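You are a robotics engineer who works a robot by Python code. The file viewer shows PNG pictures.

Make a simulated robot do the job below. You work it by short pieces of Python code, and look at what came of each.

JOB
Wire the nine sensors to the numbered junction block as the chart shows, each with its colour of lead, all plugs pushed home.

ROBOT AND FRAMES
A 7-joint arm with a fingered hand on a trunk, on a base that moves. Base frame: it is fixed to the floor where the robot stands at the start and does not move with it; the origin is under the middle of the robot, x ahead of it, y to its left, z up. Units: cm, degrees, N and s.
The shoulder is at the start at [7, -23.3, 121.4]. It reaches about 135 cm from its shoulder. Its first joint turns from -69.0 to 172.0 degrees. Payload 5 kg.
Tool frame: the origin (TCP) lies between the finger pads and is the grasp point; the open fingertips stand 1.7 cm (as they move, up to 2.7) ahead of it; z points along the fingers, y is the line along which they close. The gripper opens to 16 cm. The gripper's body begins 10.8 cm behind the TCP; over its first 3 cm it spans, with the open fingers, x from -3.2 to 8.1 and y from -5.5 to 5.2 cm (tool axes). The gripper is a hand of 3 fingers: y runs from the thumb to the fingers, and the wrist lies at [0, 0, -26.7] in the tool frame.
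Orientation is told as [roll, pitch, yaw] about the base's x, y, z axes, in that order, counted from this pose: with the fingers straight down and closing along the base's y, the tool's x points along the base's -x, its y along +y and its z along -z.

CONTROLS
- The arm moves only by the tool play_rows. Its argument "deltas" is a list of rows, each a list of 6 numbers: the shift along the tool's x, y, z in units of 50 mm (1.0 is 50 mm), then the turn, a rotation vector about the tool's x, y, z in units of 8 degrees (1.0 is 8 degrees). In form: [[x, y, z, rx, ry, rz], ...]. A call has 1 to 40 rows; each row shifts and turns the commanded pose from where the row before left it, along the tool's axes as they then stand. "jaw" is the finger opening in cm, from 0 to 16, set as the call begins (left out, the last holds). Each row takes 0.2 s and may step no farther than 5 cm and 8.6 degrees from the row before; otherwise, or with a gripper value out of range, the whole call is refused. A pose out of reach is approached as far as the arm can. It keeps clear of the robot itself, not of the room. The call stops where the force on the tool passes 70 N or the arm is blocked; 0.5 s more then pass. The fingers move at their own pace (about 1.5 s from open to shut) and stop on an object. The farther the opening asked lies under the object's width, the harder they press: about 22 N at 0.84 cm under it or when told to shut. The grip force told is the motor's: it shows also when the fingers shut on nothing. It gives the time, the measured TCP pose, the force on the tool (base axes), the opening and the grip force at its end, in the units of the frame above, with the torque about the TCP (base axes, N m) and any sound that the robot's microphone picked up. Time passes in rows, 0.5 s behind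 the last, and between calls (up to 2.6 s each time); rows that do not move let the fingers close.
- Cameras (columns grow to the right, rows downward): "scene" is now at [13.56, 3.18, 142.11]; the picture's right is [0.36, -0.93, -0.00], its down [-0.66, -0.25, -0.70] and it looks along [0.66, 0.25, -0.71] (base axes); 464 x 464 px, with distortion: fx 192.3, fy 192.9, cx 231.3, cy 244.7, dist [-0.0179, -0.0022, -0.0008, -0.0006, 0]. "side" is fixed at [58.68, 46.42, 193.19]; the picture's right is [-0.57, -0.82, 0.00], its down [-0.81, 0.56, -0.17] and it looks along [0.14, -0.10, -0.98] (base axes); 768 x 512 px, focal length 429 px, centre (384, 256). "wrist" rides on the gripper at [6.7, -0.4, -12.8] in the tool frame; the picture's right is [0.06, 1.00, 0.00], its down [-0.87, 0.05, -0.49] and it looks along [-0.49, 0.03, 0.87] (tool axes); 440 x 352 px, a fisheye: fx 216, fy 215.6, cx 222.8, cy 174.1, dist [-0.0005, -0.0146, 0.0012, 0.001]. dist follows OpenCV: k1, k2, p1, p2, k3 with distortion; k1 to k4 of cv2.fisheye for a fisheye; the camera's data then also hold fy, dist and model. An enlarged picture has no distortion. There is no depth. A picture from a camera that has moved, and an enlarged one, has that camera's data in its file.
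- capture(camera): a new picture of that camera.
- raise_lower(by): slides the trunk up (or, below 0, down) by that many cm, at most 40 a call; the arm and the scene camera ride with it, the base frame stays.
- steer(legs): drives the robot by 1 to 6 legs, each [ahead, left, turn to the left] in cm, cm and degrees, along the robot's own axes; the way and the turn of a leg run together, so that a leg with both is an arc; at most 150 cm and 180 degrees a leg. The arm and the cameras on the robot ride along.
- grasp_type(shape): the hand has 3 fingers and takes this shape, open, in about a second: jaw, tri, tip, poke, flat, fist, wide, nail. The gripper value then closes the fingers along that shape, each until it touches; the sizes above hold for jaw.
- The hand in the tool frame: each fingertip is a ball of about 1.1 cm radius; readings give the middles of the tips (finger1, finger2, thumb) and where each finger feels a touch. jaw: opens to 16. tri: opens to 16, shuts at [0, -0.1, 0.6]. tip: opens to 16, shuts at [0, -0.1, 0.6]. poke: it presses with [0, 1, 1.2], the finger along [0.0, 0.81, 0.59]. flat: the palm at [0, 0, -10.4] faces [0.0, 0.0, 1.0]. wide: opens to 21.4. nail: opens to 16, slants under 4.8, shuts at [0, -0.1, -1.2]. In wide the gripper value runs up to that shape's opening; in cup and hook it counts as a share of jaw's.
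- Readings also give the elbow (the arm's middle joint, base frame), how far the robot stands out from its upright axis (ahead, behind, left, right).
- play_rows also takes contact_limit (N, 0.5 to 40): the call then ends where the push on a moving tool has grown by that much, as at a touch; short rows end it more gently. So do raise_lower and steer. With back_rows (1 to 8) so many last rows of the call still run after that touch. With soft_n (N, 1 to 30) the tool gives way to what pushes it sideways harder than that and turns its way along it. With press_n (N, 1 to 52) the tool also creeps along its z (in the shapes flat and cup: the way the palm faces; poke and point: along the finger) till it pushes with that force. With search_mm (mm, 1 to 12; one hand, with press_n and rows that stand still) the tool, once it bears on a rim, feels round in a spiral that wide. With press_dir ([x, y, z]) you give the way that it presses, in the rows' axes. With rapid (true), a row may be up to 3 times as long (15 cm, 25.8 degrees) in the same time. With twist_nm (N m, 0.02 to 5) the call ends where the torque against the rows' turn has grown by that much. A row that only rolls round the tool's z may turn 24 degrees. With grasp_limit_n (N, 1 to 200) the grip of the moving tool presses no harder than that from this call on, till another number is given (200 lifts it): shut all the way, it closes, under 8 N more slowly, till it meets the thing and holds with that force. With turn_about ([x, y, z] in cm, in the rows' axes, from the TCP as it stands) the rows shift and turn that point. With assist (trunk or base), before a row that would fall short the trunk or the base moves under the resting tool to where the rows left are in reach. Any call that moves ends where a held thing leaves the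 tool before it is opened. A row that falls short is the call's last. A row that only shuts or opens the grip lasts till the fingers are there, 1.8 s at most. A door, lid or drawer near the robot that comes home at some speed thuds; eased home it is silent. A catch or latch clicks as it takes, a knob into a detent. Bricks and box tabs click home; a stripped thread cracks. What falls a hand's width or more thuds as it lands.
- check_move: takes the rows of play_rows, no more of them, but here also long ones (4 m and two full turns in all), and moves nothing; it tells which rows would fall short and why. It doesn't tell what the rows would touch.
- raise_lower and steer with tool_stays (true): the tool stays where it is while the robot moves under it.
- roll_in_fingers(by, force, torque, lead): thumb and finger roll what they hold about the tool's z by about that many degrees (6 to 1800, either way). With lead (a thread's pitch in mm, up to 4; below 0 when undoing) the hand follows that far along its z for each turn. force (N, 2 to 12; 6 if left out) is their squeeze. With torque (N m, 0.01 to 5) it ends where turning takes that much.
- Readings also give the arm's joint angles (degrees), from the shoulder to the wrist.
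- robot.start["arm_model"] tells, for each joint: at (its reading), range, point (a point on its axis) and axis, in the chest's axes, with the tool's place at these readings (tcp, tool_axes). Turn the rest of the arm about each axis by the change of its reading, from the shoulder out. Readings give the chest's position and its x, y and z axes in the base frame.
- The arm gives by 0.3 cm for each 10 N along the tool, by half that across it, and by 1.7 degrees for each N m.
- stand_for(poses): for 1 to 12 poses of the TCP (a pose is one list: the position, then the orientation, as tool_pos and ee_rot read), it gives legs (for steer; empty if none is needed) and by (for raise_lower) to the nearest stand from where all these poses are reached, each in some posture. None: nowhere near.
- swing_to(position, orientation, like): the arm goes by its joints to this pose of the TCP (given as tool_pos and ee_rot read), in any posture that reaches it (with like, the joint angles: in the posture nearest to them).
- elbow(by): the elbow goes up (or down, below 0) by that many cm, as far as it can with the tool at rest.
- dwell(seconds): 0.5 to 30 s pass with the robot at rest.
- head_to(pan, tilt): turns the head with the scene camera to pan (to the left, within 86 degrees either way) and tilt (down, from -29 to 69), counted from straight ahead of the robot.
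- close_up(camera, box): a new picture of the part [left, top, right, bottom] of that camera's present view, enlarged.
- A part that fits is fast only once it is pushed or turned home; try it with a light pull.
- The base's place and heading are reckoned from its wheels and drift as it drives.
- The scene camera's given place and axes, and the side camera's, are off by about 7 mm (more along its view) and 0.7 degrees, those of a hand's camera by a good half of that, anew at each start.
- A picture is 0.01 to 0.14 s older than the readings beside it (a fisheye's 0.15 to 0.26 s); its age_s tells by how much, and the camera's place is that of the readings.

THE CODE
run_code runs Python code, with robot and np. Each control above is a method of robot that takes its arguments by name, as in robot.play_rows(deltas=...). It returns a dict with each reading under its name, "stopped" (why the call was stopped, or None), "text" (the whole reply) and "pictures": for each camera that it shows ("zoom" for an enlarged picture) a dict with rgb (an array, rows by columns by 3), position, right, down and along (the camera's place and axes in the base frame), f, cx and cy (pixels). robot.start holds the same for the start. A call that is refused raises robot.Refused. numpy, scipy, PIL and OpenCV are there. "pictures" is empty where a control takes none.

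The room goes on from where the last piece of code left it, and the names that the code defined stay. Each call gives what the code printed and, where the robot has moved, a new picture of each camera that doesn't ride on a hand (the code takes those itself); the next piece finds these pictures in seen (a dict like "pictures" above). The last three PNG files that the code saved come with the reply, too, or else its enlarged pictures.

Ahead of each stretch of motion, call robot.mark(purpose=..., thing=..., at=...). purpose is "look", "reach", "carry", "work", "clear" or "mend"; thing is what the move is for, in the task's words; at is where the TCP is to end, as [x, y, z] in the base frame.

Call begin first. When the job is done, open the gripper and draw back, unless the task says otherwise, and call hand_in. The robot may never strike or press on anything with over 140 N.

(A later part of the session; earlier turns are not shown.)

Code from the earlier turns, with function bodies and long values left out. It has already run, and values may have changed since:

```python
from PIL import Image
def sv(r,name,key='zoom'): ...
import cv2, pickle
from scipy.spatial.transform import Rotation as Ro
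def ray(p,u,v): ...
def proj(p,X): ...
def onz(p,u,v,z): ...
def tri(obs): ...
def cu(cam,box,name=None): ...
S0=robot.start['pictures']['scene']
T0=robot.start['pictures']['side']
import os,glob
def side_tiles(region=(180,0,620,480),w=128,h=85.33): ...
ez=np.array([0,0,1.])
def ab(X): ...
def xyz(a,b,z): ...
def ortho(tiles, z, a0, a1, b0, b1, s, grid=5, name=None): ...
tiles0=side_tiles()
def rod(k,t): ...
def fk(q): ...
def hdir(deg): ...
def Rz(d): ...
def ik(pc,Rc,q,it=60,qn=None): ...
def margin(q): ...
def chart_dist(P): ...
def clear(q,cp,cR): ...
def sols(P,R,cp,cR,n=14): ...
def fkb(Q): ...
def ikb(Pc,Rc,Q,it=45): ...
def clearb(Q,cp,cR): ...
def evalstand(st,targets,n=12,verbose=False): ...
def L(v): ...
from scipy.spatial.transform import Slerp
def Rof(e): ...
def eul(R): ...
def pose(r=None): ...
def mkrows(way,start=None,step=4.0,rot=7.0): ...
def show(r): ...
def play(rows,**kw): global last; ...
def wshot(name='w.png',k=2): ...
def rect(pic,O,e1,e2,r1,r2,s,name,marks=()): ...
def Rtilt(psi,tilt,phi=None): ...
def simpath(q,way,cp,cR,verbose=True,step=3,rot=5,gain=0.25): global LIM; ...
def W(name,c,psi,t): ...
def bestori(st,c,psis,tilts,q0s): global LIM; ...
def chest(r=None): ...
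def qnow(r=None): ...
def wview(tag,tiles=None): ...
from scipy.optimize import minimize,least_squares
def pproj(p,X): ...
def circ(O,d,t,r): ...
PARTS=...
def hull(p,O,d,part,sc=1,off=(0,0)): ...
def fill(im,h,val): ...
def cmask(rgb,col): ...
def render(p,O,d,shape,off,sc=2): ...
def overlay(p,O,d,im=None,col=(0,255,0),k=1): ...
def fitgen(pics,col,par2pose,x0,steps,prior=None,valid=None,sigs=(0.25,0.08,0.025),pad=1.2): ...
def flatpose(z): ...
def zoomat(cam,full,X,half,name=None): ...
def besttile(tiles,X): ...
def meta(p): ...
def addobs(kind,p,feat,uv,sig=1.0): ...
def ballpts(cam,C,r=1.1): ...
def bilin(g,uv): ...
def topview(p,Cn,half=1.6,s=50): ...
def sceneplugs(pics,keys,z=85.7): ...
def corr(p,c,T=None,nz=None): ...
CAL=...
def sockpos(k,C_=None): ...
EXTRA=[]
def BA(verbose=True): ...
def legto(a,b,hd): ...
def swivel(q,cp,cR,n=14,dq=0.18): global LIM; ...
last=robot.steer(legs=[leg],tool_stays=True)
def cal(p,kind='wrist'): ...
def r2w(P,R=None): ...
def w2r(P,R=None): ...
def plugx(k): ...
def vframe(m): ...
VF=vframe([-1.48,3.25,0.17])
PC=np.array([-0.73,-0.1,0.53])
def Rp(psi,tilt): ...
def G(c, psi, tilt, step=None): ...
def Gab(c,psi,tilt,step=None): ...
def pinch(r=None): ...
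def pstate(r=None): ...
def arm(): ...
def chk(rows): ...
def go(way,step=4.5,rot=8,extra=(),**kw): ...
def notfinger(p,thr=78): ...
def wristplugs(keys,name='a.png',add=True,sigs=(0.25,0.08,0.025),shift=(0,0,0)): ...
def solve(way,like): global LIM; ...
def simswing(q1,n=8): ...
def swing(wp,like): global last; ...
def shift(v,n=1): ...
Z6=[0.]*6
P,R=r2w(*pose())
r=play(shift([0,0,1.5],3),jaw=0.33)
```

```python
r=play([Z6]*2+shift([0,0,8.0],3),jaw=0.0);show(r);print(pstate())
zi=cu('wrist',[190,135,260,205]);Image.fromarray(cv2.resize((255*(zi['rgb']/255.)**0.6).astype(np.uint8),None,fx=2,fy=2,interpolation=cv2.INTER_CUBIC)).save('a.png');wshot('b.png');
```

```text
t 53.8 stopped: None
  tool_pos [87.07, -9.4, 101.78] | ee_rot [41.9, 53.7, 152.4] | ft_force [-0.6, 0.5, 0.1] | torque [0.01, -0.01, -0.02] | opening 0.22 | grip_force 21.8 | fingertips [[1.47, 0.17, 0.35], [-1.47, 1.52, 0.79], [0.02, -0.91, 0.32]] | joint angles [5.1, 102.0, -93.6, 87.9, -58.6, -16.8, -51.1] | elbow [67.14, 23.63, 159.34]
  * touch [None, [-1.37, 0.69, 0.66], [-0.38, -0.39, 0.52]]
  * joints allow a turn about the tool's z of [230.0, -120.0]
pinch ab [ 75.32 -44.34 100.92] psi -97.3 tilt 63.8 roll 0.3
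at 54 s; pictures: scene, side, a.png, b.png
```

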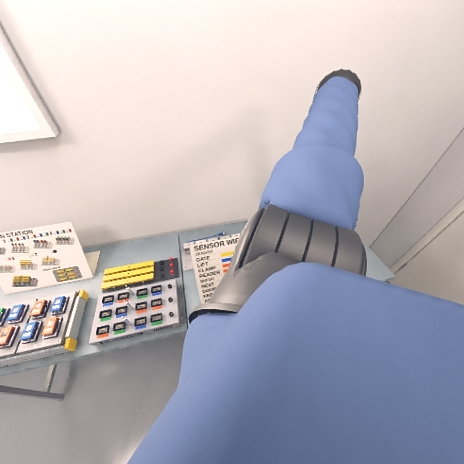

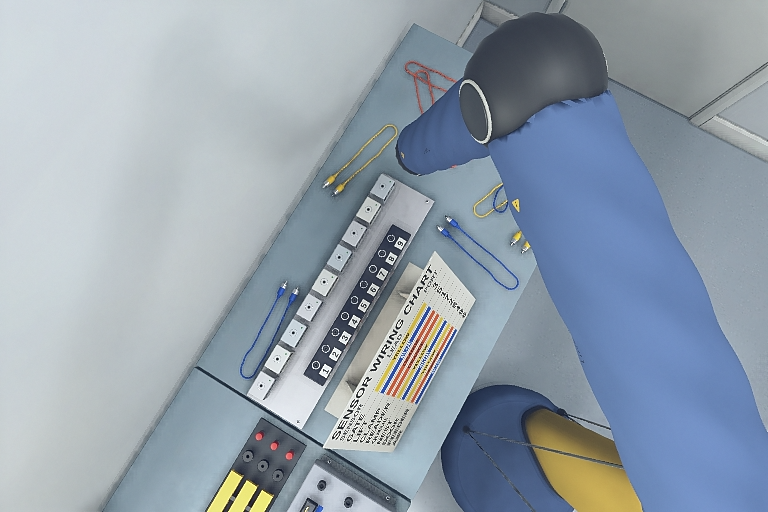

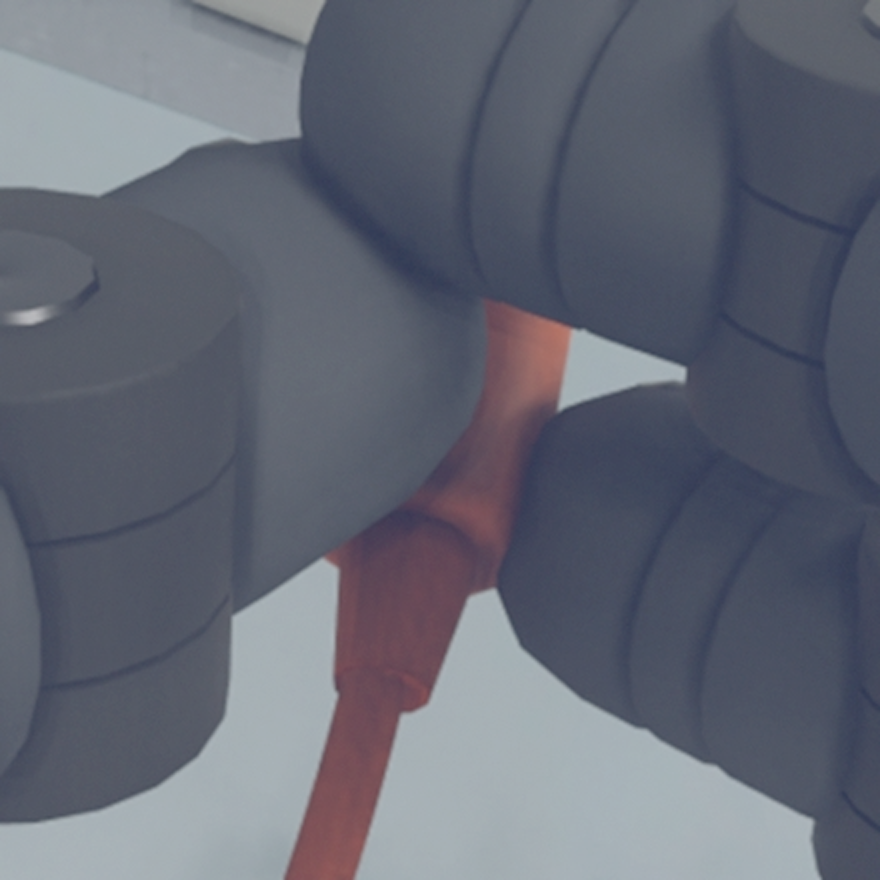

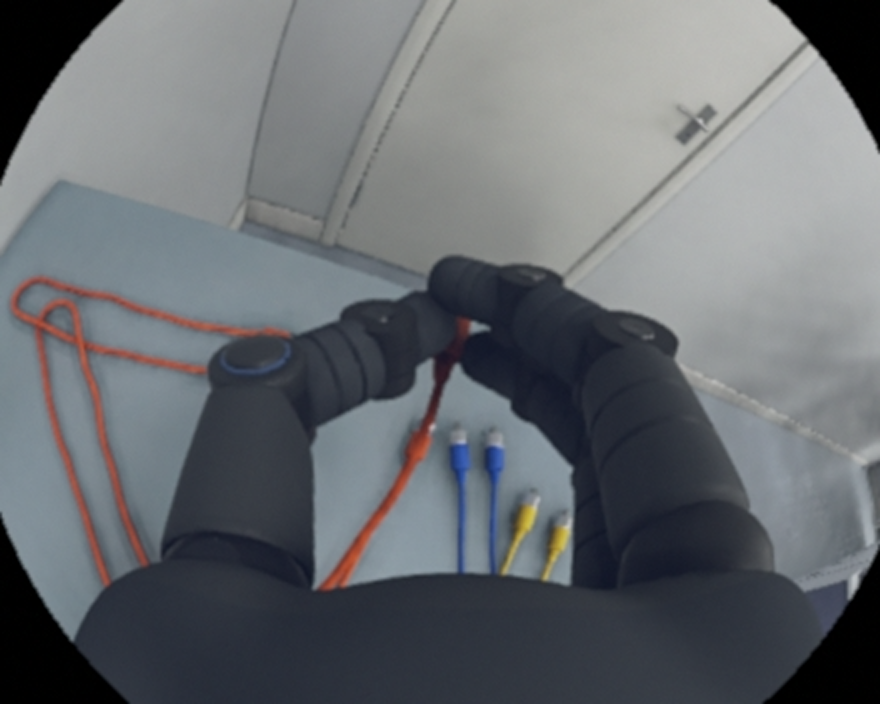

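```python
EXTRA.append(lambda C_:[(C_['z'][0]-84.72)/0.08]);BA()
ims=[]
for k in ['bf1','bf2']:
    x=plugx(k);O,d=flatpose(CAL['z'][0])(x)
    p=cal(besttile(tiles0,O),'side');v=p['position']-O;e2=np.cross(d,v);e2/=np.linalg.norm(e2)
    print(k,'angle',np.degrees(np.arccos(v@d/np.linalg.norm(v))))
    s=160;A_,B_=np.meshgrid(-1.3+(np.arange(960)+.5)/s,-1+(np.arange(320)+.5)/s)
    uv=pproj(p,O+A_[...,None]*d+B_[...,None]*e2).astype(np.float32);im=cv2.remap(p['rgb'],uv[...,0],uv[...,1],cv2.INTER_CUBIC)
    m=cmask(im,'b');wd=m.sum(0)/s;tt=A_[0];print([(round(t,2),round(w,2)) for t,w in zip(tt[380::16],wd[380::16])])
    g=im[150:170].mean((0,2));gr=np.abs(np.gradient(cv2.GaussianBlur(g[None],(0,0),2)[0]));print('edges',[round(tt[i],2) for i in range(2,958) if gr[i]>0.9 and gr[i]>=gr[i-1] and gr[i]>gr[i+1]])
    for t in np.arange(-1,4.6,0.5): cv2.line(im,(int((t+1.3)*s),0),(int((t+1.3)*s),14),(255,0,0),1)
    ims.append(im)
Image.fromarray(np.vstack(ims)).save('a.png')
```

```text
side 0 36 rms 0.15 max 0.55 None
   wrist 0 11 rms 0.22 max 0.64 [-0.    0.02 -0.04 -0.02  0.   -0.  ]
   scene 0 15 rms 0.26 max 0.50 [-0.01 -0.    0.    0.   -0.02 -0.  ]
   scene 0 8 rms 0.17 max 0.34 [ 0.01  0.   -0.   -0.    0.02  0.  ]
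   wrist 1 11 rms 0.24 max 0.51 [-0.04 -0.04  0.03  0.03 -0.02 -0.04]
   wrist 1 4 rms 0.39 max 0.70 [ 0.09 -0.01 -0.    0.    0.03  0.03]
   wrist 1 4 rms 0.27 max 0.52 [-0.11  0.07 -0.   -0.02 -0.03  0.  ]
   wrist 1 3 rms 0.16 max 0.27 [ 0.04 -0.03  0.01  0.01  0.01  0.  ]
side [-0.167, 0.2, 0.01, -0.299, -0.193, -0.009] +- [0.39 0.37 0.19 0.14 0.16 0.22]
wrist [-0.131, 0.215, -0.735, -0.029, -0.231, -0.249] +- [0.22 0.14 0.09 0.12 0.19 0.2 ]
scene [-0.177, 0.238, 0.764, -0.15, 0.022, 0.095] +- [0.34 0.3  0.37 0.17 0.2  0.19]
z [84.725, 89.967, 87.375] +- [0.07 0.16 0.18]
row [91.384, 15.197, 0.159, 7.0, 4.5, -8.316, 0.011] +- [0.3  0.19 0.22 0.   0.   0.03 0.02]
T {0: [0.0, 0.0, 0.0], 1: [-0.08, 1.2, 0.2]}
bf1 angle 90.41013628180833
[(np.float64(1.08), np.float32(0.08)), (np.float64(1.18), np.float32(1.45)), (np.float64(1.28), np.float32(1.46)), (np.float64(1.38), np.float32(1.46)), (np.float64(1.48), np.float32(1.46)), (np.float64(1.58), np.float32(1.46)), (np.float64(1.68), np.float32(1.46)), (np.float64(1.78), np.float32(1.45)), (np.float64(1.88), np.float32(1.45)), (np.float64(1.98), np.float32(1.45)), (np.float64(2.08), np.float32(1.45)), (np.float64(2.18), np.float32(1.45)), (np.float64(2.28), np.float32(1.46)), (np.float64(2.38), np.float32(1.46)), (np.float64(2.48), np.float32(1.46)), (np.float64(2.58), np.float32(1.46)), (np.float64(2.68), np.float32(1.45)), (np.float64(2.78), np.float32(1.45)), (np.float64(2.88), np.float32(1.37)), (np.float64(2.98), np.float32(0.99)), (np.float64(3.08), np.float32(0.86)), (np.float64(3.18), np.float32(0.83)), (np.float64(3.28), np.float32(0.8)), (np.float64(3.38), np.float32(0.77)), (np.float64(3.48), np.float32(0.74)), (np.float64(3.58), np.float32(0.71)), (np.float64(3.68), np.float32(0.68)), (np.float64(3.78), np.float32(0.65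)), (np.float64(3.88), np.float32(0.62)), (np.float64(3.98), np.float32(0.51)), (np.float64(4.08), np.float32(0.41)), (np.float64(4.18), np.float32(0.39)), (np.float64(4.28), np.float32(0.39)), (np.float64(4.38), np.float32(0.39)), (np.float64(4.48), np.float32(0.39)), (np.float64(4.58), np.float32(0.39)), (np.float64(4.68), np.float32(0.39))]
edges [np.float64(-1.26), np.float64(-1.0), np.float64(-0.94), np.float64(-0.88), np.float64(-0.83), np.float64(-0.78), np.float64(-0.73), np.float64(-0.66), np.float64(-0.61), np.float64(-0.57), np.float64(-0.52), np.float64(-0.47), np.float64(-0.42), np.float64(-0.37), np.float64(-0.32), np.float64(-0.27), np.float64(-0.22), np.float64(-0.18), np.float64(-0.13), np.float64(-0.09), np.float64(-0.03), np.float64(0.03), np.float64(0.99), np.float64(1.08), np.float64(1.14), np.float64(1.2), np.float64(2.9), np.float64(2.97), np.float64(3.03), np.float64(3.92)]
bf2 angle 90.40245077224435
[(np.float64(1.08), np.float32(0.06)), (np.float64(1.18), np.float32(1.43)), (np.float64(1.28), np.float32(1.44)), (np.float64(1.38), np.float32(1.45)), (np.float64(1.48), np.float32(1.45)), (np.float64(1.58), np.float32(1.44)), (np.float64(1.68), np.float32(1.44)), (np.float64(1.78), np.float32(1.45)), (np.float64(1.88), np.float32(1.44)), (np.float64(1.98), np.float32(1.44)), (np.float64(2.08), np.float32(1.45)), (np.float64(2.18), np.float32(1.45)), (np.float64(2.28), np.float32(1.45)), (np.float64(2.38), np.float32(1.45)), (np.float64(2.48), np.float32(1.44)), (np.float64(2.58), np.float32(1.44)), (np.float64(2.68), np.float32(1.44)), (np.float64(2.78), np.float32(1.43)), (np.float64(2.88), np.float32(1.35)), (np.float64(2.98), np.float32(0.98)), (np.float64(3.08), np.float32(0.85)), (np.float64(3.18), np.float32(0.83)), (np.float64(3.28), np.float32(0.8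)), (np.float64(3.38), np.float32(0.77)), (np.float64(3.48), np.float32(0.74)), (np.float64(3.58), np.float32(0.71)), (np.float64(3.68), np.float32(0.67)), (np.float64(3.78), np.float32(0.64)), (np.float64(3.88), np.float32(0.62)), (np.float64(3.98), np.float32(0.48)), (np.float64(4.08), np.float32(0.4)), (np.float64(4.18), np.float32(0.39)), (np.float64(4.28), np.float32(0.39)), (np.float64(4.38), np.float32(0.39)), (np.float64(4.48), np.float32(0.39)), (np.float64(4.58), np.float32(0.39)), (np.float64(4.68), np.float32(0.39))]
edges [np.float64(-0.95), np.float64(-0.88), np.float64(-0.82), np.float64(-0.78), np.float64(-0.73), np.float64(-0.67), np.float64(-0.62), np.float64(-0.58), np.float64(-0.53), np.float64(-0.48), np.float64(-0.43), np.float64(-0.38), np.float64(-0.33), np.float64(-0.28), np.float64(-0.24), np.float64(-0.19), np.float64(-0.15), np.float64(-0.1), np.float64(-0.03), np.float64(0.03), np.float64(0.98), np.float64(1.02), np.float64(1.08), np.float64(1.14), np.float64(1.2), np.float64(2.83), np.float64(2.9), np.float64(2.97), np.float64(3.03), np.float64(3.93)]
at 54 s; pictures: a.png
```

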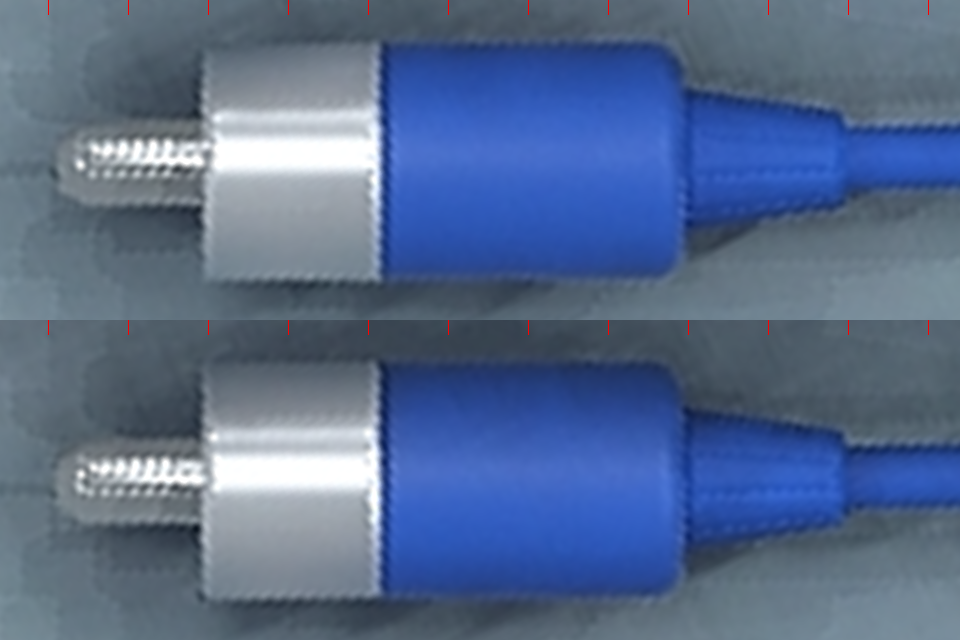

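```python
PARTS.update({'pin':[(-0.9,0.04),(-0.83,0.17),(-0.65,0.25),(0,0.25)],'sleeve':[(0,0.74),(1.1,0.74)],'body':[(1.1,0.725),(2.83,0.725),(2.94,0.68),(3.0,0.56)],'cone':[(3.0,0.435),(4.0,0.29)]})
fs=sorted(glob.glob('**/*.png',recursive=True),key=os.path.getmtime);print(os.getcwd(),len(fs),fs[-24:])
for f in fs[-24:]:
    im=Image.open(f)
    if 'zoom' in f: print(f,im.size,im.info)
```

```text
/workdir/runs/start0 163 ['pics/002_zoom.png', 'pics/139_side.png', 'pics/097_side.png', 'pics/119_wrist.png', 'pics/085_zoom.png', 'pics/115_side.png', 'pics/122_side.png', 'pics/019_zoom.png', 'pics/026_zoom.png', 'pics/070_side.png', 'pics/146_zoom.png', 'pics/015_zoom.png', 'pics/124_zoom.png', 'pics/093_wrist.png', 'pics/043_scene.png', 'pics/000_side.png', 'pics/154_side.png', 'pics/086_zoom.png', 'pics/149_zoom.png', 'pics/031_zoom.png', 'map.png', 'c.png', 'b.png', 'a.png']
pics/002_zoom.png (464, 464) {}
pics/085_zoom.png (440, 440) {}
pics/019_zoom.png (768, 512) {}
pics/026_zoom.png (768, 512) {}
pics/146_zoom.png (440, 440) {}
pics/015_zoom.png (768, 512) {}
pics/124_zoom.png (440, 440) {}
pics/086_zoom.png (440, 440) {}
pics/149_zoom.png (440, 440) {}
pics/031_zoom.png (768, 512) {}
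at 54 s; pictures: none, as the robot has not moved
```

```python
fs=sorted(glob.glob('pics/*'));print(fs[-22:])
zs=[f for f in fs if 'zoom' in f][-5:]
Image.fromarray(np.hstack([(255*(np.array(Image.open(f).convert('RGB'))/255.)**0.6).astype(np.uint8) for f in zs[1:]])).save('a.png')
print(meta(zi))
for box in ([180,115,280,215],[185,120,265,200]):
    z_=cu('wrist',box);print(box,z_['f'],z_['cx'],z_['cy'])
```

```text
['pics/152_zoom.json', 'pics/152_zoom.png', 'pics/153_wrist.json', 'pics/153_wrist.png', 'pics/154_scene.json', 'pics/154_scene.png', 'pics/154_side.json', 'pics/154_side.png', 'pics/156_zoom.json', 'pics/156_zoom.png', 'pics/157_scene.json', 'pics/157_scene.png', 'pics/157_side.json', 'pics/157_side.png', 'pics/159_zoom.json', 'pics/159_zoom.png', 'pics/160_wrist.json', 'pics/160_wrist.png', 'pics/161_scene.json', 'pics/161_scene.png', 'pics/161_side.json', 'pics/161_side.png']
Traceback (most recent call last):
  File "code47", line 4, in <module>
    Image.fromarray(np.hstack([(255*(np.array(Image.open(f).convert('RGB'))/255.)**0.6).astype(np.uint8) for f in zs[1:]])).save('a.png')
                                              ~~~~~~~~~~^^^
PIL.UnidentifiedImageError: cannot identify image file 'pics/156_zoom.json'
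at 54 s; pictures: none, as the robot has not moved
```

```python
import json
zs=sorted(glob.glob('pics/*zoom.png'))[-5:];print(zs,open(zs[0][:-3]+'json').read())
def orthn(M): U,_,Vt=np.linalg.svd(M);return U@Vt
_M=orthn(np.array([[0.0648,0.9979,0.0003],[-0.8699,0.0568,-0.4899],[-0.4888,0.0314,0.8719]]).T)
TC0=dict(position=np.array([6.68,-0.43,-12.78]),right=_M[:,0],down=_M[:,1],along=_M[:,2])
def intool(p):
    q=dict(p);q.update(TC0);return corr(q,CAL['wrist'])
def loadz(f):
    j=json.load(open(f[:-3]+'json'));j={k:(np.array(v) if isinstance(v,list) else v) for k,v in j.items()};j['rgb']=np.array(Image.open(f).convert('RGB'));return j
def handpose(x):
    # x: h (up from the pinch centre), s (to the finger side), t (face to pinch), tilt, yaw
    t=np.radians(x[3]);y=np.radians(x[4]);pdir=VF@np.array([np.cos(t)*np.cos(y),np.sin(y),np.sin(t)*np.cos(y)]);up=VF@np.array([np.sin(t),0,-np.cos(t)])
    return PC+up*x[0]+VF[:,1]*x[1]+pdir*x[2],-pdir
def cmask(rgb,col):
    f=rgb.astype(np.float32);R_,G_,B_=f[...,0],f[...,1],f[...,2];mx=f.max(2)+12
    if col=='o': c=(R_-np.maximum(B_,G_))/mx;lo,hi=0.02,0.26
    elif col=='y': c=(np.minimum(R_,G_*1.15)-B_)/mx-np.clip((R_*0.62-G_)/mx,0,1)*5;lo,hi=0.08,0.36
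    else: c=(B_-R_)/mx;lo,hi=0.36,0.52
    return np.clip((c-lo)/(hi-lo),0,1)
def handvalid(p,col,thr=88):
    f=cv2.GaussianBlur(p['rgb'].astype(np.float32),(0,0),0.8);m=cmask(f,col)
    dark=((f.max(2)<thr)&(m<0.3)).astype(np.uint8);dark=cv2.morphologyEx(dark,cv2.MORPH_OPEN,np.ones((7,7),np.uint8));dark=cv2.dilate(dark,np.ones((7,7),np.uint8))
    return 1-dark.astype(np.float32)
def gam(rgb,g=0.6): return (255*(rgb/255.)**g).astype(np.uint8)
def handfit(p0,col,x0,sd=(0.15,0.15,0.4,6,6),thr=88,sigs=(0.12,0.05,0.02)):
    p=intool(p0);v=handvalid(p,col,thr);x0=np.array(x0,float)
    x,e=fitgen([p],col,handpose,x0,[0.05,0.05,0.05,1.5,1.5],prior=lambda x:(x-x0)/np.array(sd)*0.1,valid=[v],sigs=sigs)
    O,d=handpose(x);q=dict(p);q['rgb']=gam(p['rgb']);q['rgb'][v==0]=q['rgb'][v==0]*0.8
    return x,e,overlay(q,O,d,k=1.5)
ims=[]
for f in zs:
    x,e,im=handfit(loadz(f),'o',[-0.45,0,2.45,64,0]);O,d=handpose(x);print(f,x,round(e,2),'tip',O-0.9*d);ims.append(im)
ims.append(ims[0]*0);Image.fromarray(np.vstack([np.hstack(ims[:3]),np.hstack(ims[3:])])).save('a.png')
```

```text
['pics/146_zoom.png', 'pics/149_zoom.png', 'pics/152_zoom.png', 'pics/156_zoom.png', 'pics/159_zoom.png'] {"position": [88.18, -0.17, 97.11], "right": [-0.7894, -0.424, 0.444], "down": [-0.6077, 0.6424, -0.467], "along": [-0.0872, -0.6385, -0.7647], "f": 907.3, "cx": 186.9, "cy": 261.2, "age_s": 0.228}
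pics/146_zoom.png [-0.44  0.06  2.37 64.25  0.95] 0.85 tip [0.21 0.29 3.66]
pics/149_zoom.png [-0.39  0.03  2.55 64.03  0.22] 1.64 tip [0.37 0.28 3.8 ]
pics/152_zoom.png [-0.55  0.25  2.87 69.99  2.03] 3.57 tip [-0.11  0.4   4.27]
pics/156_zoom.png [-0.44  0.21  2.76 64.66 -2.31] 4.36 tip [0.37 0.29 4.02]
pics/159_zoom.png [-0.56  0.26  2.69 49.66 -5.51] 5.19 tip [1.08 0.47 3.61]
at 54 s; pictures: a.png
```

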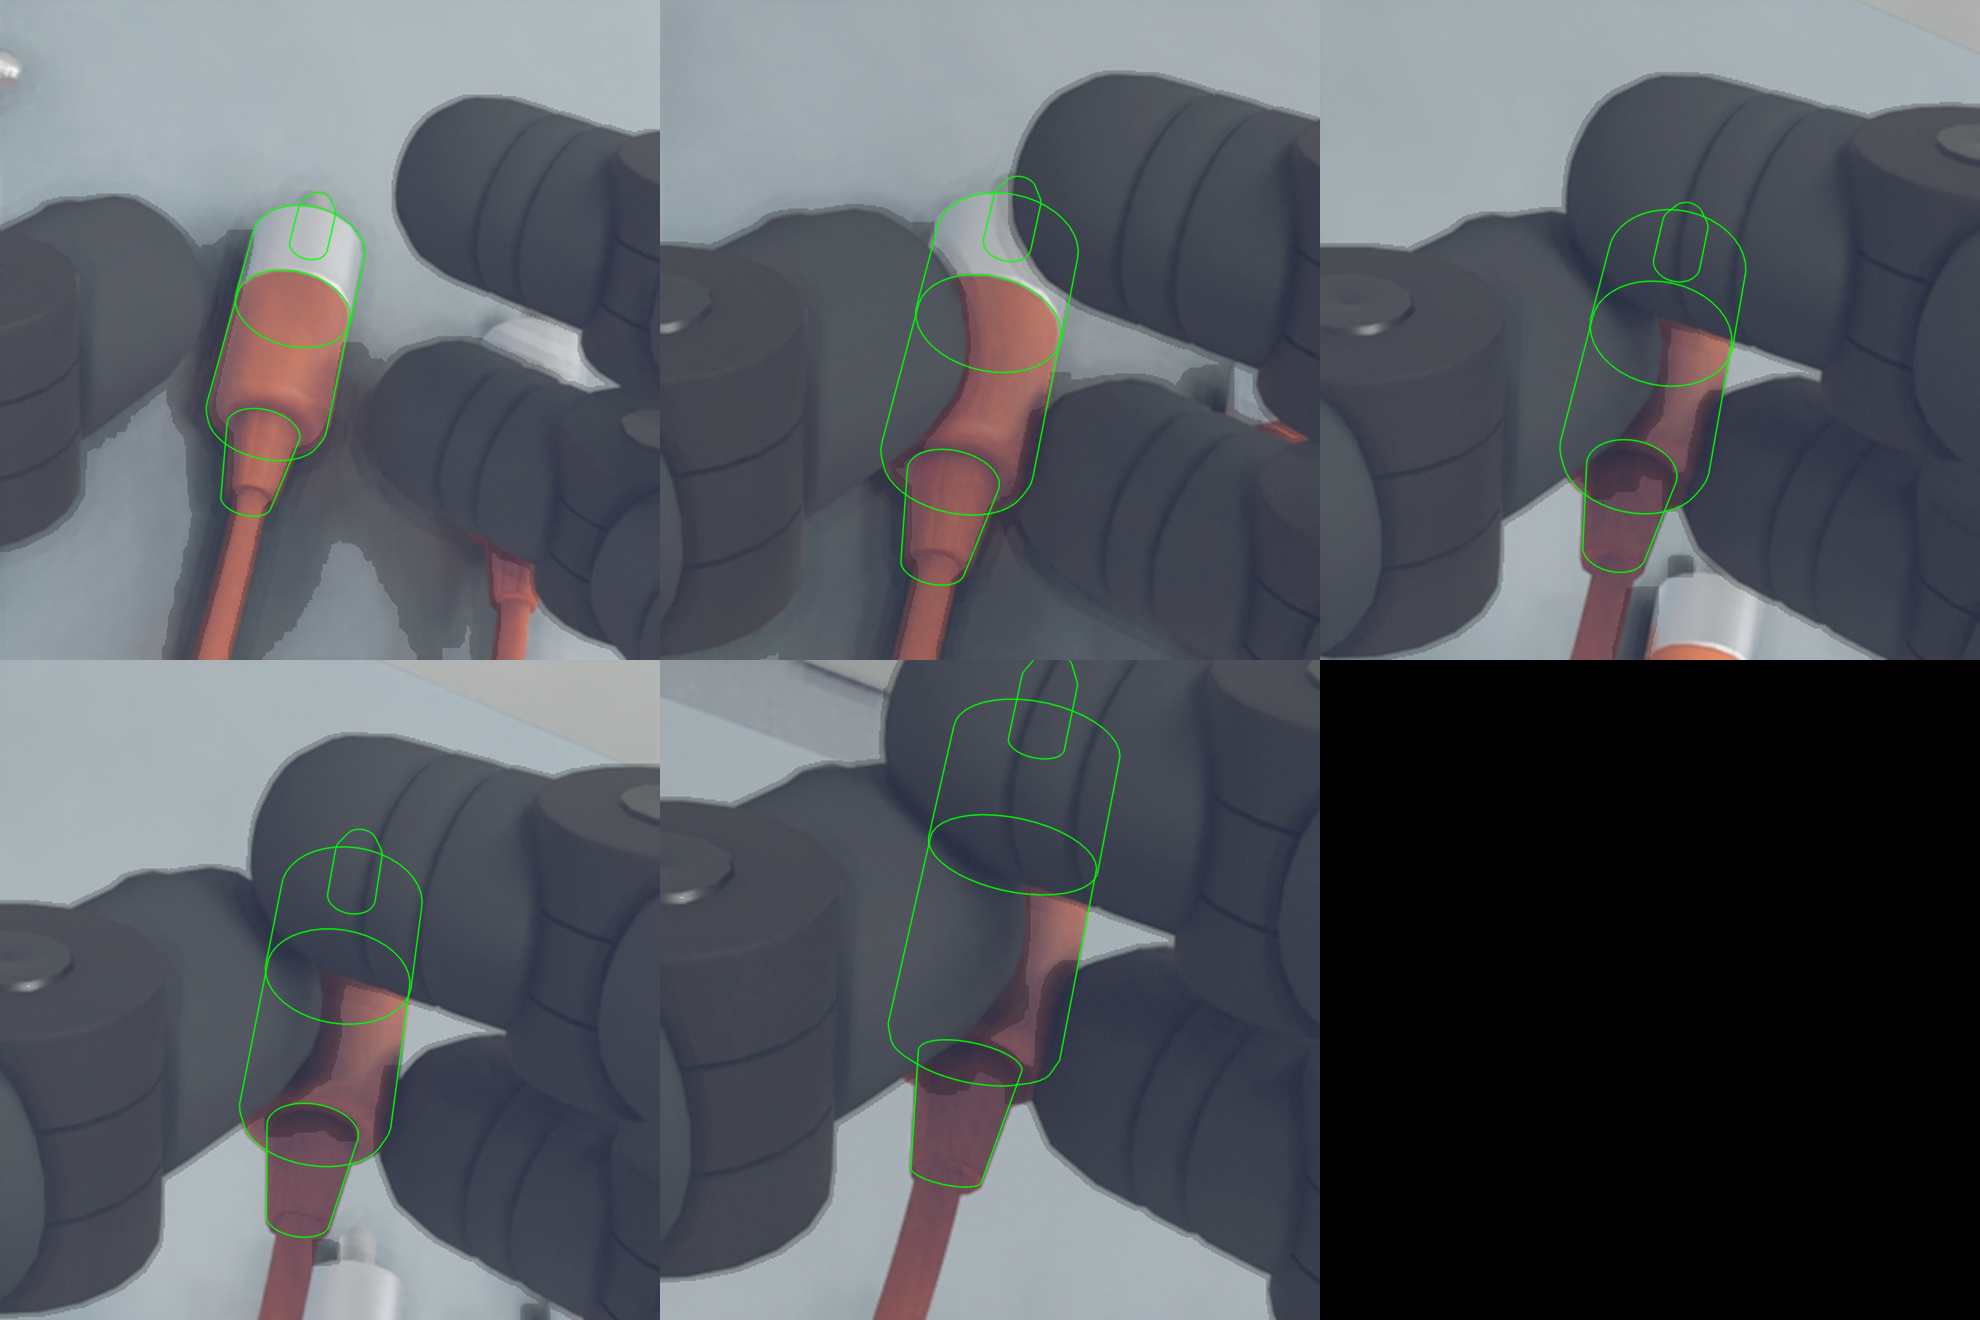

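```python
PARTS2=dict(PARTS);PARTS2['cord']=[(4.0,0.19),(4.22,0.19)]
ANG2=np.linspace(0,2*np.pi,72,endpoint=False)
def edgepts(p,col,s):
    f=cv2.GaussianBlur(p['rgb'].astype(np.float32),(0,0),0.7);m=cv2.GaussianBlur(cmask(f,col),(0,0),1.0)
    b=cv2.morphologyEx((m>0.5).astype(np.uint8),cv2.MORPH_CLOSE,np.ones((3,3),np.uint8))
    cs,_=cv2.findContours(b,cv2.RETR_EXTERNAL,cv2.CHAIN_APPROX_NONE);cs=[c[:,0] for c in cs if len(c)>25]
    if not cs: return np.zeros((0,2)),np.zeros(0,bool),np.zeros((0,2))
    P=np.vstack(cs).astype(np.float32);mb=cv2.GaussianBlur(b.astype(np.float32),(0,0),1.5)
    H,Wd=b.shape;P=P[(P[:,0]>6)&(P[:,0]<Wd-7)&(P[:,1]>6)&(P[:,1]<H-7)]
    gx=cv2.Sobel(mb,cv2.CV_32F,1,0);gy=cv2.Sobel(mb,cv2.CV_32F,0,1);I=P.astype(int);N=-np.stack([gx[I[:,1],I[:,0]],gy[I[:,1],I[:,0]]],1);N/=np.linalg.norm(N,axis=1)[:,None]+1e-9
    ts=np.arange(-5,5.01,0.25);S=P[:,None]+ts[None,:,None]*N[:,None];V=bilin(f,S)
    inn=V[:,:5].mean(1);out=V[:,-6:-2].mean(1);dv=out-inn;con=np.linalg.norm(dv,axis=1)
    a=((V-inn[:,None])*dv[:,None]).sum(2)/(con[:,None]**2+1e-6);t=np.clip(ts[0]+0.25*(np.clip(1-a,0,1).sum(1)-0.5),-3,3)
    return P+t[:,None]*N,out,N
def sdist(p,O,d,P,parts=('body','cone','cord')):
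    e1=np.cross(d,[0.3,0.5,0.81]);e1/=np.linalg.norm(e1);e2=np.cross(d,e1);U=np.cos(ANG2)[:,None]*e1+np.sin(ANG2)[:,None]*e2
    D=np.stack([np.cos(ANG3),np.sin(ANG3)],1);out=[]
    for k in parts:
        uv=pproj(p,np.vstack([O+d*t+r*U for t,r in PARTS2[k]]));h=cv2.convexHull(uv.astype(np.float32),returnPoints=False)[:,0];h=uv[h]
        e=np.roll(h,-1,0)-h;ln=np.linalg.norm(e,axis=1);ok=ln>1e-3;n=np.stack([e[:,1],-e[:,0]],1)[ok]/ln[ok,None];hh=h[ok]
        if ((hh-h.mean(0))*n).sum()<0:n=-n
        out.append((P@n.T-(hh*n).sum(1)).max(1))
    return np.array(out)
ANG3=ANG2
def edgefit(p,col,par2pose,x0,sd,thr=88,xp=None,gates=(0.35,0.15,0.06)):
    x=np.array(x0,float);xp=x.copy() if xp is None else np.array(xp,float);sd=np.array(sd,float);O,d=par2pose(x);s=p['f']/((O+2*d-p['position'])@p['along'])
    P,outc,N=edgepts(p,col,s);eq=outc.max(1)>thr
    for g in gates:
        O,d=par2pose(x);D=sdist(p,O,d,P).min(0)/s
        a0,a1=pproj(p,np.array([O+3*d,O+4.22*d]));ax=(a1-a0)/np.linalg.norm(a1-a0)
        use=(np.abs(D)<g)|(~eq&(D<g));use&=((P-a1)@ax<0.02*s)
        def res(y):
            O,d=par2pose(y);D=sdist(p,O,d,P[use]).min(0)/s;D=np.where(eq[use],D,np.maximum(D-0.02,0));return np.r_[D/0.03,(y-xp)/sd]
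        r_=least_squares(res,x,loss='soft_l1',f_scale=1.0,diff_step=None,x_scale=sd);x=r_.x
    cov=np.linalg.pinv(r_.jac.T@r_.jac);n=(use&eq).sum();rms=np.sqrt((r_.fun[:-len(x)][eq[use]]**2).mean())*0.03
    return x,dict(n=int(n),rms=rms,sd=np.sqrt(np.diag(cov)),cov=cov,P=P[use],eq=eq[use])
def drawfit(p,O,d,info,k=1.5,g=0.6):
    q=dict(p);q['rgb']=gam(p['rgb'],g);im=overlay(q,O,d,k=k)
    for (u,v),e in zip(info['P'][::3],info['eq'][::3]):
        if e: cv2.circle(im,(int((u+.5)*k),int((v+.5)*k)),1,(255,0,255),-1)
    return im
def handfit(p0,col,x0,sd=(0.15,0.2,0.4,8,6),thr=88,xp=None):
    p=intool(p0);x,info=edgefit(p,col,handpose,x0,sd,thr,xp);O,d=handpose(x)
    return x,info,drawfit(p,O,d,info)
ims=[];x=np.array([-0.45,0.05,2.45,64,0])
for f in zs:
    x,info,im=handfit(loadz(f),'o',x,xp=[-0.45,0.1,2.5,64,0]);O,d=handpose(x);print(f,x,'n',info['n'],'rms %.3f'%info['rms'],'sd',info['sd'],'tip',O-0.9*d);ims.append(im)
Image.fromarray(np.vstack([np.hstack(ims[1:3]),np.hstack(ims[3:])])).save('a.png')
```

```text
pics/146_zoom.png [-0.37  0.05  2.32 66.28  0.4 ] n 97 rms 0.005 sd [0.13 0.05 0.11 2.1  1.32] tip [0.17 0.23 3.63]
pics/149_zoom.png [-0.22 -0.02  2.42 66.52 -0.08] n 109 rms 0.004 sd [0.15 0.06 0.13 1.78 0.76] tip [0.36 0.21 3.66]
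pics/152_zoom.png [-0.31  0.15  2.6  64.18 -0.89] n 162 rms 0.008 sd [0.12 0.05 0.08 1.06 0.41] tip [0.42 0.36 3.81]
pics/156_zoom.png [-0.32  0.17  2.63 62.64 -3.3 ] n 184 rms 0.003 sd [0.1  0.04 0.06 1.07 0.39] tip [0.57 0.28 3.8 ]
pics/159_zoom.png [-0.59  0.29  2.68 60.   -1.4 ] n 191 rms 0.015 sd [0.   0.   0.01 1.19 0.49] tip [0.42 0.46 3.93]
at 54 s; pictures: a.png
```

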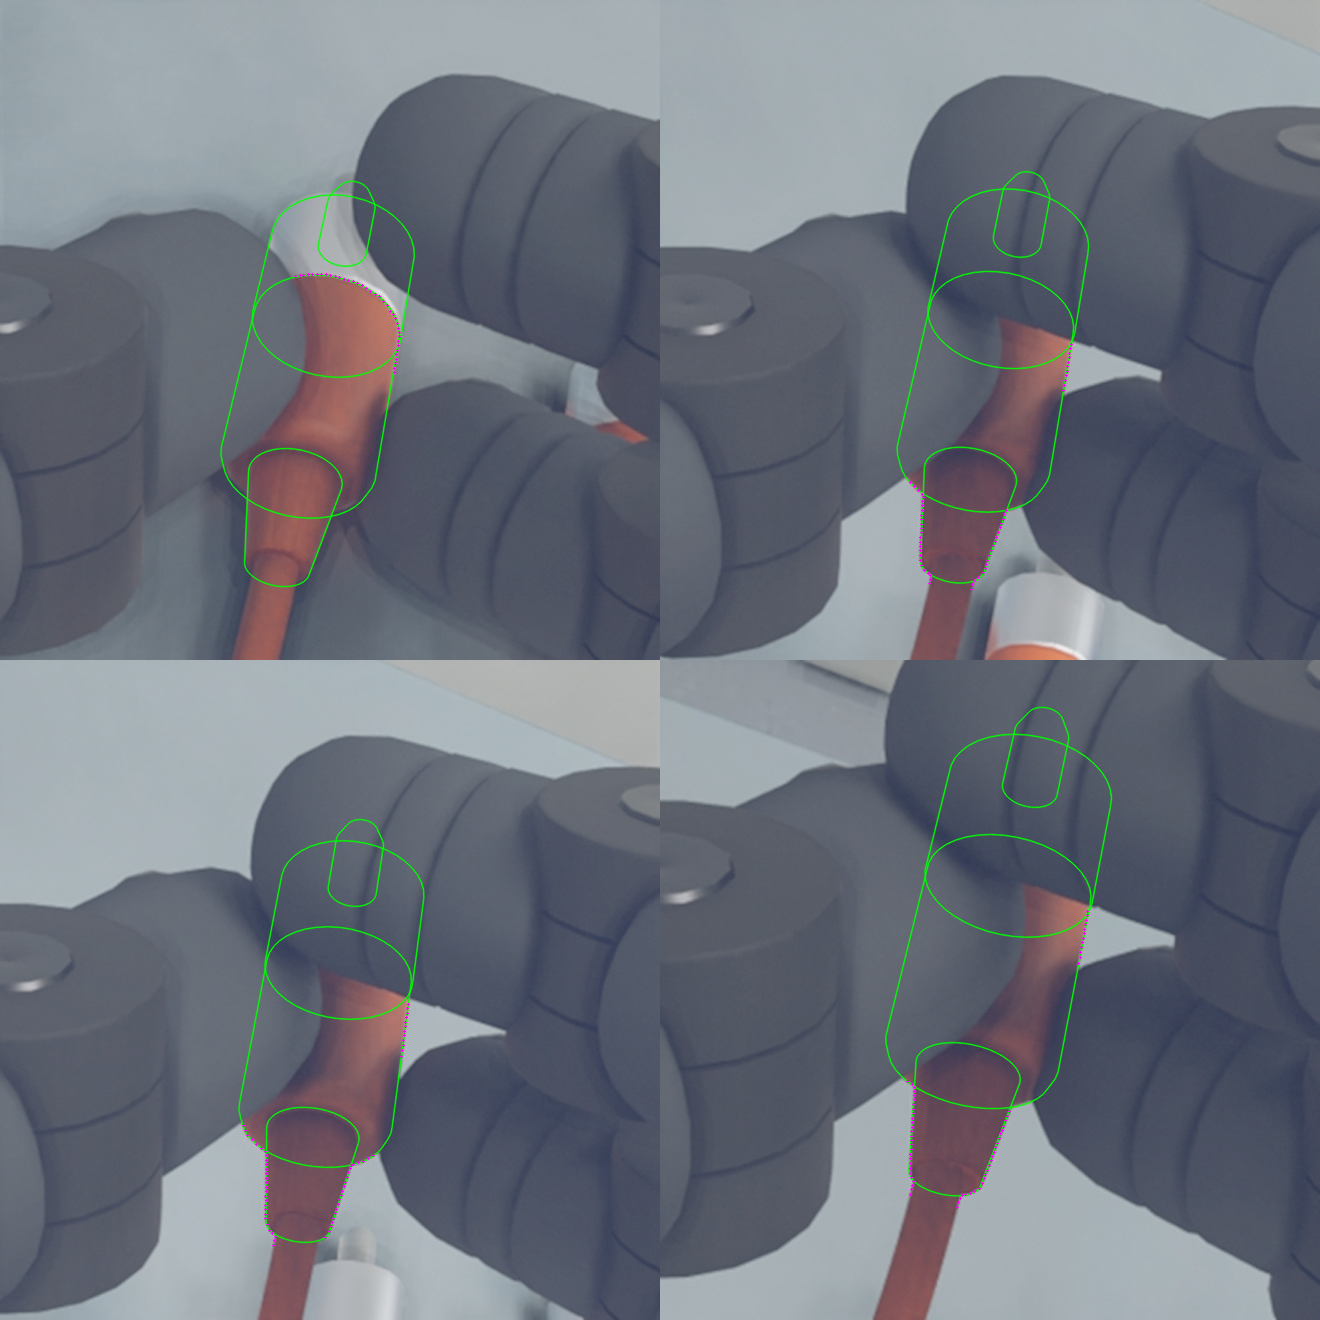

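```python
def sdist(p,O,d,P,parts=('body','cone','cord')):
    e1=np.cross(d,[0.3,0.5,0.81]);e1/=np.linalg.norm(e1);e2=np.cross(d,e1);U=np.cos(ANG2)[:,None]*e1+np.sin(ANG2)[:,None]*e2;out=[]
    for k in parts:
        uv=pproj(p,np.vstack([O+d*t+r*U for t,r in PARTS2[k]]));h=uv[cv2.convexHull(uv.astype(np.float32),returnPoints=False)[:,0]]
        e=np.roll(h,-1,0)-h;ln=np.linalg.norm(e,axis=1);ok=ln>1e-6;n=np.stack([e[:,1],-e[:,0]],1)[ok]/ln[ok,None]
        if ((h[ok]-h.mean(0))*n).sum()<0:n=-n
        out.append((P@n.T-(uv@n.T).max(0)).max(1))
    return np.array(out)
x,info,im=handfit(loadz(zs[-1]),'o',[-0.4,0.2,2.6,62,-1],xp=[-0.45,0.1,2.5,64,0]);print(x,info['rms'],info['sd']);HX=x
cp,cR=chest()
way=[Gab((77,-38,118),-95,40),Gab((80,-34,135),-92,10),Gab((98,-10,137),-90,-20),Gab((102,25,137),-90,-26),Gab((102,52,136),-90,-26),Gab((102,45,120),-90,-26),Gab((91.4,29.2,97),-90,-26)]
for g in (0.0,0.25):
    simpath(qnow(),[(str(i),)+w for i,w in enumerate(way)],cp,cR,gain=g);print()
print(robot.check_move(deltas=mkrows(way,step=12,rot=20))['text'])
```

```text
[-0.58  0.28  2.68 60.   -1.41] 0.014835643207933234 [0.12 0.05 0.06 1.3  0.49]
  0        [ 11. 129. -94. 103. -41.   0. -69.] min margin 18 chart 14.9 wall 23.1 err 0.000
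  1        [ 19. 144. -95.  92. -34.  40. -88.] min margin 3 chart 31.8 wall 25.9 err 0.000
  2        [ 21. 133. -75.  80. -36.  65. -78.] min margin 4 chart 42.1 wall 8.1 err 0.000
  3        [ 19. 125. -43.  94. -42.  49. -53.] min margin 14 chart 41.3 wall 3.9 err 0.000
  4        [-10. 121.  -6.  95. -41.  39. -34.] min margin 23 chart 41.9 wall 3.8 err 0.000
  5        [ -8. 112. -17.  97. -37.  30. -41.] min margin 28 chart 31.2 wall 3.8 err 0.000
  6        [  3. 106. -57. 103. -13.  19. -49.] min margin 37 chart 15.0 wall 4.9 err 0.000

  0        [  4. 129. -94. 103. -36.   2. -66.] min margin 18 chart 14.8 wall 23.2 err 0.000
  1        [ 10. 143. -99.  93. -19.  42. -80.] min margin 4 chart 31.8 wall 25.9 err 0.000
  2        [ 17. 135. -78.  81. -23.  66. -70.] min margin 4 chart 42.1 wall 8.1 err 0.000
  3        [ 19. 125. -43.  94. -43.  49. -53.] min margin 12 chart 41.3 wall 3.9 err 0.000
  4        [-10. 119.  -4.  94. -45.  38. -36.] min margin 23 chart 41.9 wall 3.8 err 0.000
  5        [ -6. 109. -16.  96. -41.  29. -43.] min margin 30 chart 31.2 wall 3.8 err 0.000
  6        [  8. 106. -59. 103. -15.  19. -50.] min margin 39 chart 15.0 wall 4.9 err 0.000

every row is in reach
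fingertips at the last pose, as now bent (base frame): [[71.9, 62.1, 95.7], [68.8, 63.0, 96.4], [71.6, 63.8, 96.5]]
at 55 s; pictures: scene, side
```

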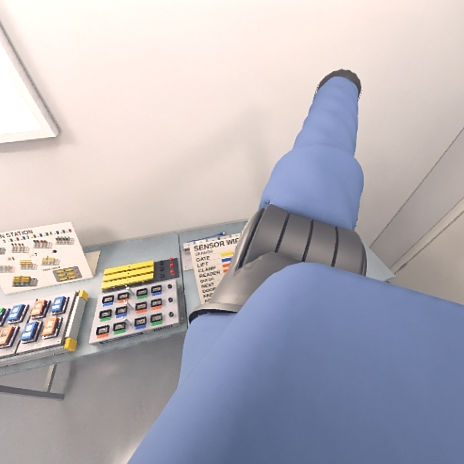

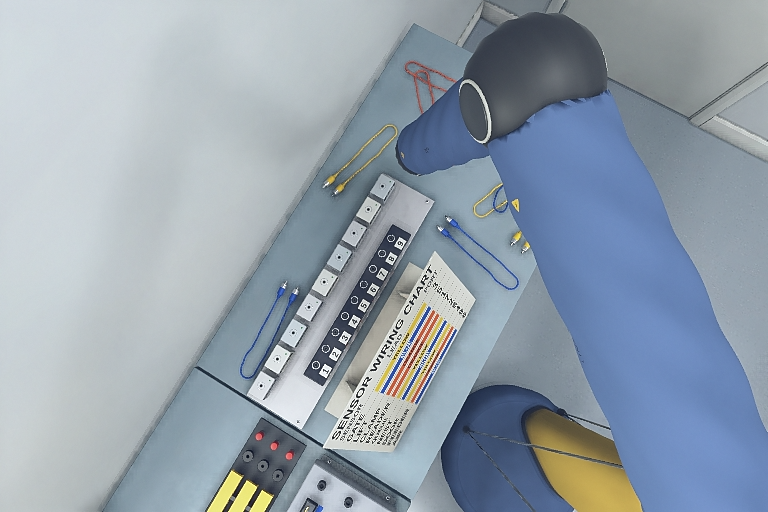

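```python
tc=[cal(t,'side') for t in tiles0]
ortho(tc,0.0,95,125,-150,-120,20,name='a.png');
S0c=corr(S0,CAL['scene']);T0c=cal(T0,'side')
print('chart tr',ab(tri([(S0c,213,185),(T0c,436,251)])[0]),'table corner',ab(onz(T0c,415,24,84)),'front',ab(onz(T0c,610,124,84)),'chart tl',ab(onz(T0c,323,446,110.3)))
q=qnow();prev=pose()
for w in way:
    for f in (0.5,1):
        Pm=prev[0]+(w[0]-prev[0])*f;Rm=Slerp([0,1],Ro.from_matrix([prev[1],w[1]]))(f).as_matrix()
        q,_=simpath(q,[('',Pm,Rm)],cp,cR,verbose=False,gain=0.1);e=cR@fk(q)[2][3]+cp;print(ab(e).round(0),np.linalg.norm(e-T0['position']).round(0))
    prev=w
```

```text
chart tr [ 71.98  -0.66 110.56] table corner [108.91 -60.81  84.  ] front [ 47.95 -61.05  84.  ] chart tl [ 72.12  41.31 110.3 ]
[ 68.  -7. 172.] 32.0
[ 62.  -5. 183.] 27.0
[ 55.  -5. 190.] 29.0
[ 50.  -5. 193.] 32.0
[ 52.  -6. 190.] 32.0
[ 55.  -9. 185.] 32.0
[ 56.  -9. 185.] 32.0
[ 61.  -8. 181.] 30.0
[ 66.  -4. 178.] 26.0
[ 72.   4. 178.] 21.0
[ 73.   1. 173.] 26.0
[ 73.  -1. 169.] 30.0
[ 72.  -5. 166.] 35.0
[ 72.  -6. 163.] 38.0
at 55 s; pictures: a.png
```

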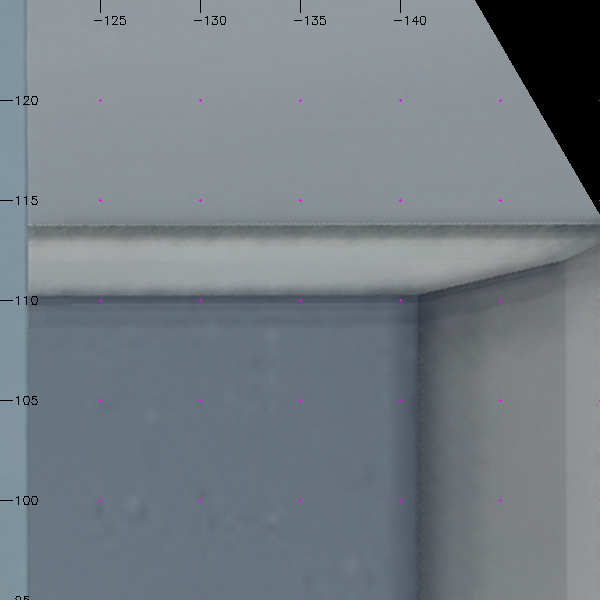

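```python
go([Gab((77,-38,118),-95,40),Gab((80,-34,135),-92,10)],step=3.5,rot=7)
wshot('a.png');
```

```text
t 58.1 stopped: None
  tool_pos [87.27, 1.24, 135.78] | ee_rot [6.4, 8.7, 137.5] | ft_force [0.0, -0.2, -1.3] | torque [-0.02, 0.01, 0.01] | opening 0.13 | grip_force 22.2 | fingertips [[1.47, 0.17, 0.35], [-1.55, 1.39, 0.66], [0.01, -0.84, 0.25]] | joint angles [19.9, 144.1, -94.6, 92.6, -35.2, 38.9, -88.3] | elbow [44.97, 13.85, 191.99]
  * touch [None, [-1.35, 0.68, 0.68], [-0.32, -0.32, 0.52]]
  * joints allow a turn about the tool's z of [280.0, -140.0]
   pinch ab [ 80.01 -34.03 135.14] psi -92.0 tilt 10.6 roll -0.5 elbow ab [ 47.  -5. 192.] chart 43.5 wall 25.9
at 58 s; pictures: scene, side, a.png
```

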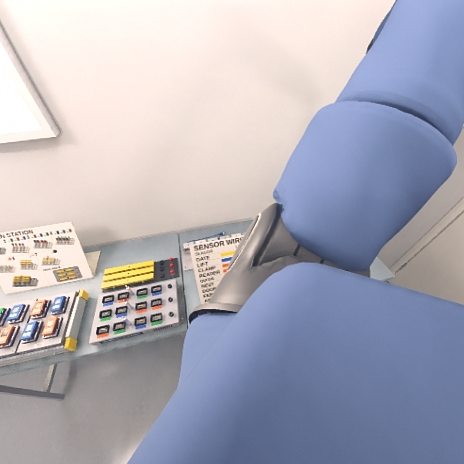

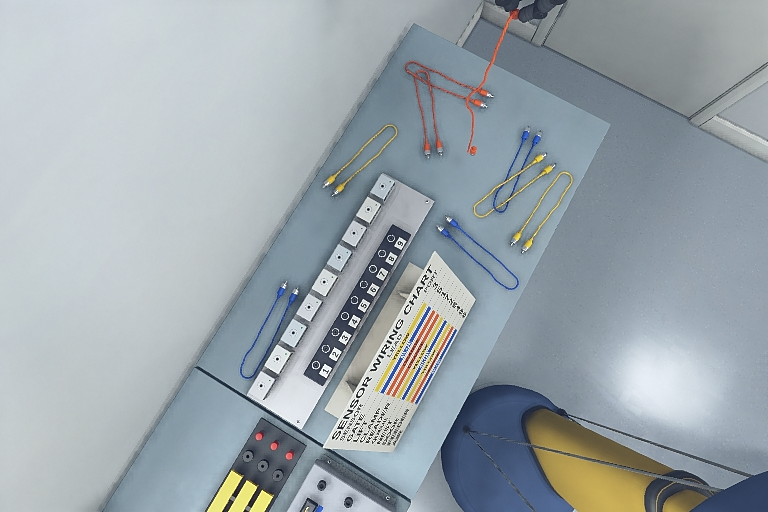

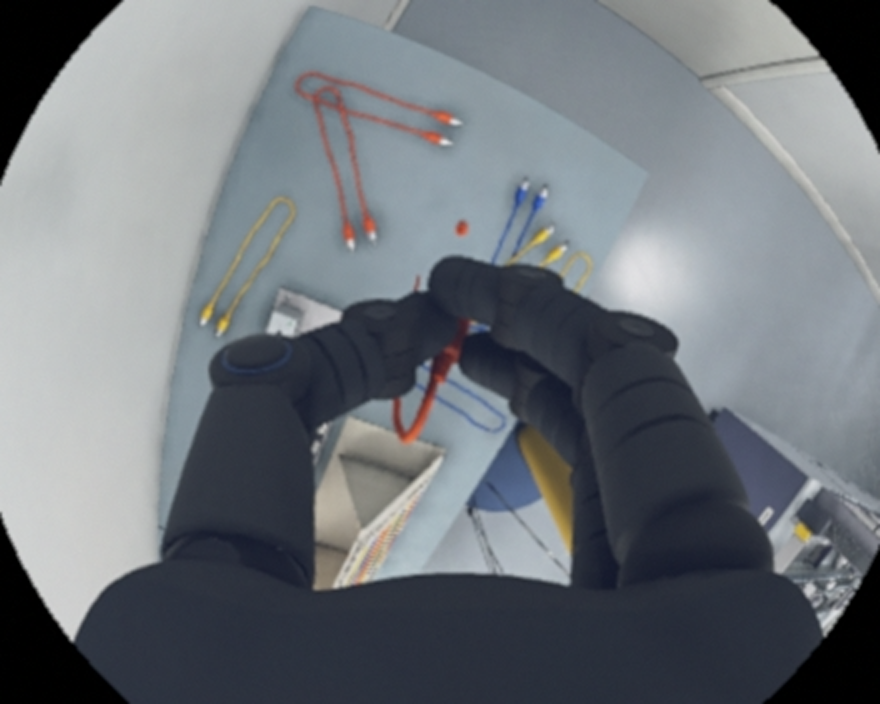

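```python
def inhand(col,name='h.png',x0=None,thr=88):
    global HX,HINFO
    z=cu('wrist',[188,128,264,204]);x,info,im=handfit(z,col,HX if x0 is None else x0,xp=HXP,thr=thr);HX=x;HINFO=info
    O,d=handpose(x);print('in hand',x,'n',info['n'],'rms %.3f'%info['rms'],'sd',info['sd'],'tip',O-0.9*d)
    if name: Image.fromarray(im).save(name)
    return x
HXP=np.array([-0.45,0.2,2.6,63,-1])
inhand('o','a.png')
s1=cu('side',[430,100,520,165],'b.png');w1=cu('wrist',[195,85,265,155],'c.png')
```

```text
in hand [-0.52  0.18  2.62 58.42 -0.15] n 172 rms 0.007 sd [0.1  0.03 0.05 1.17 0.35] tip [0.54 0.5  3.8 ]
at 62 s; pictures: a.png, b.png, c.png
```

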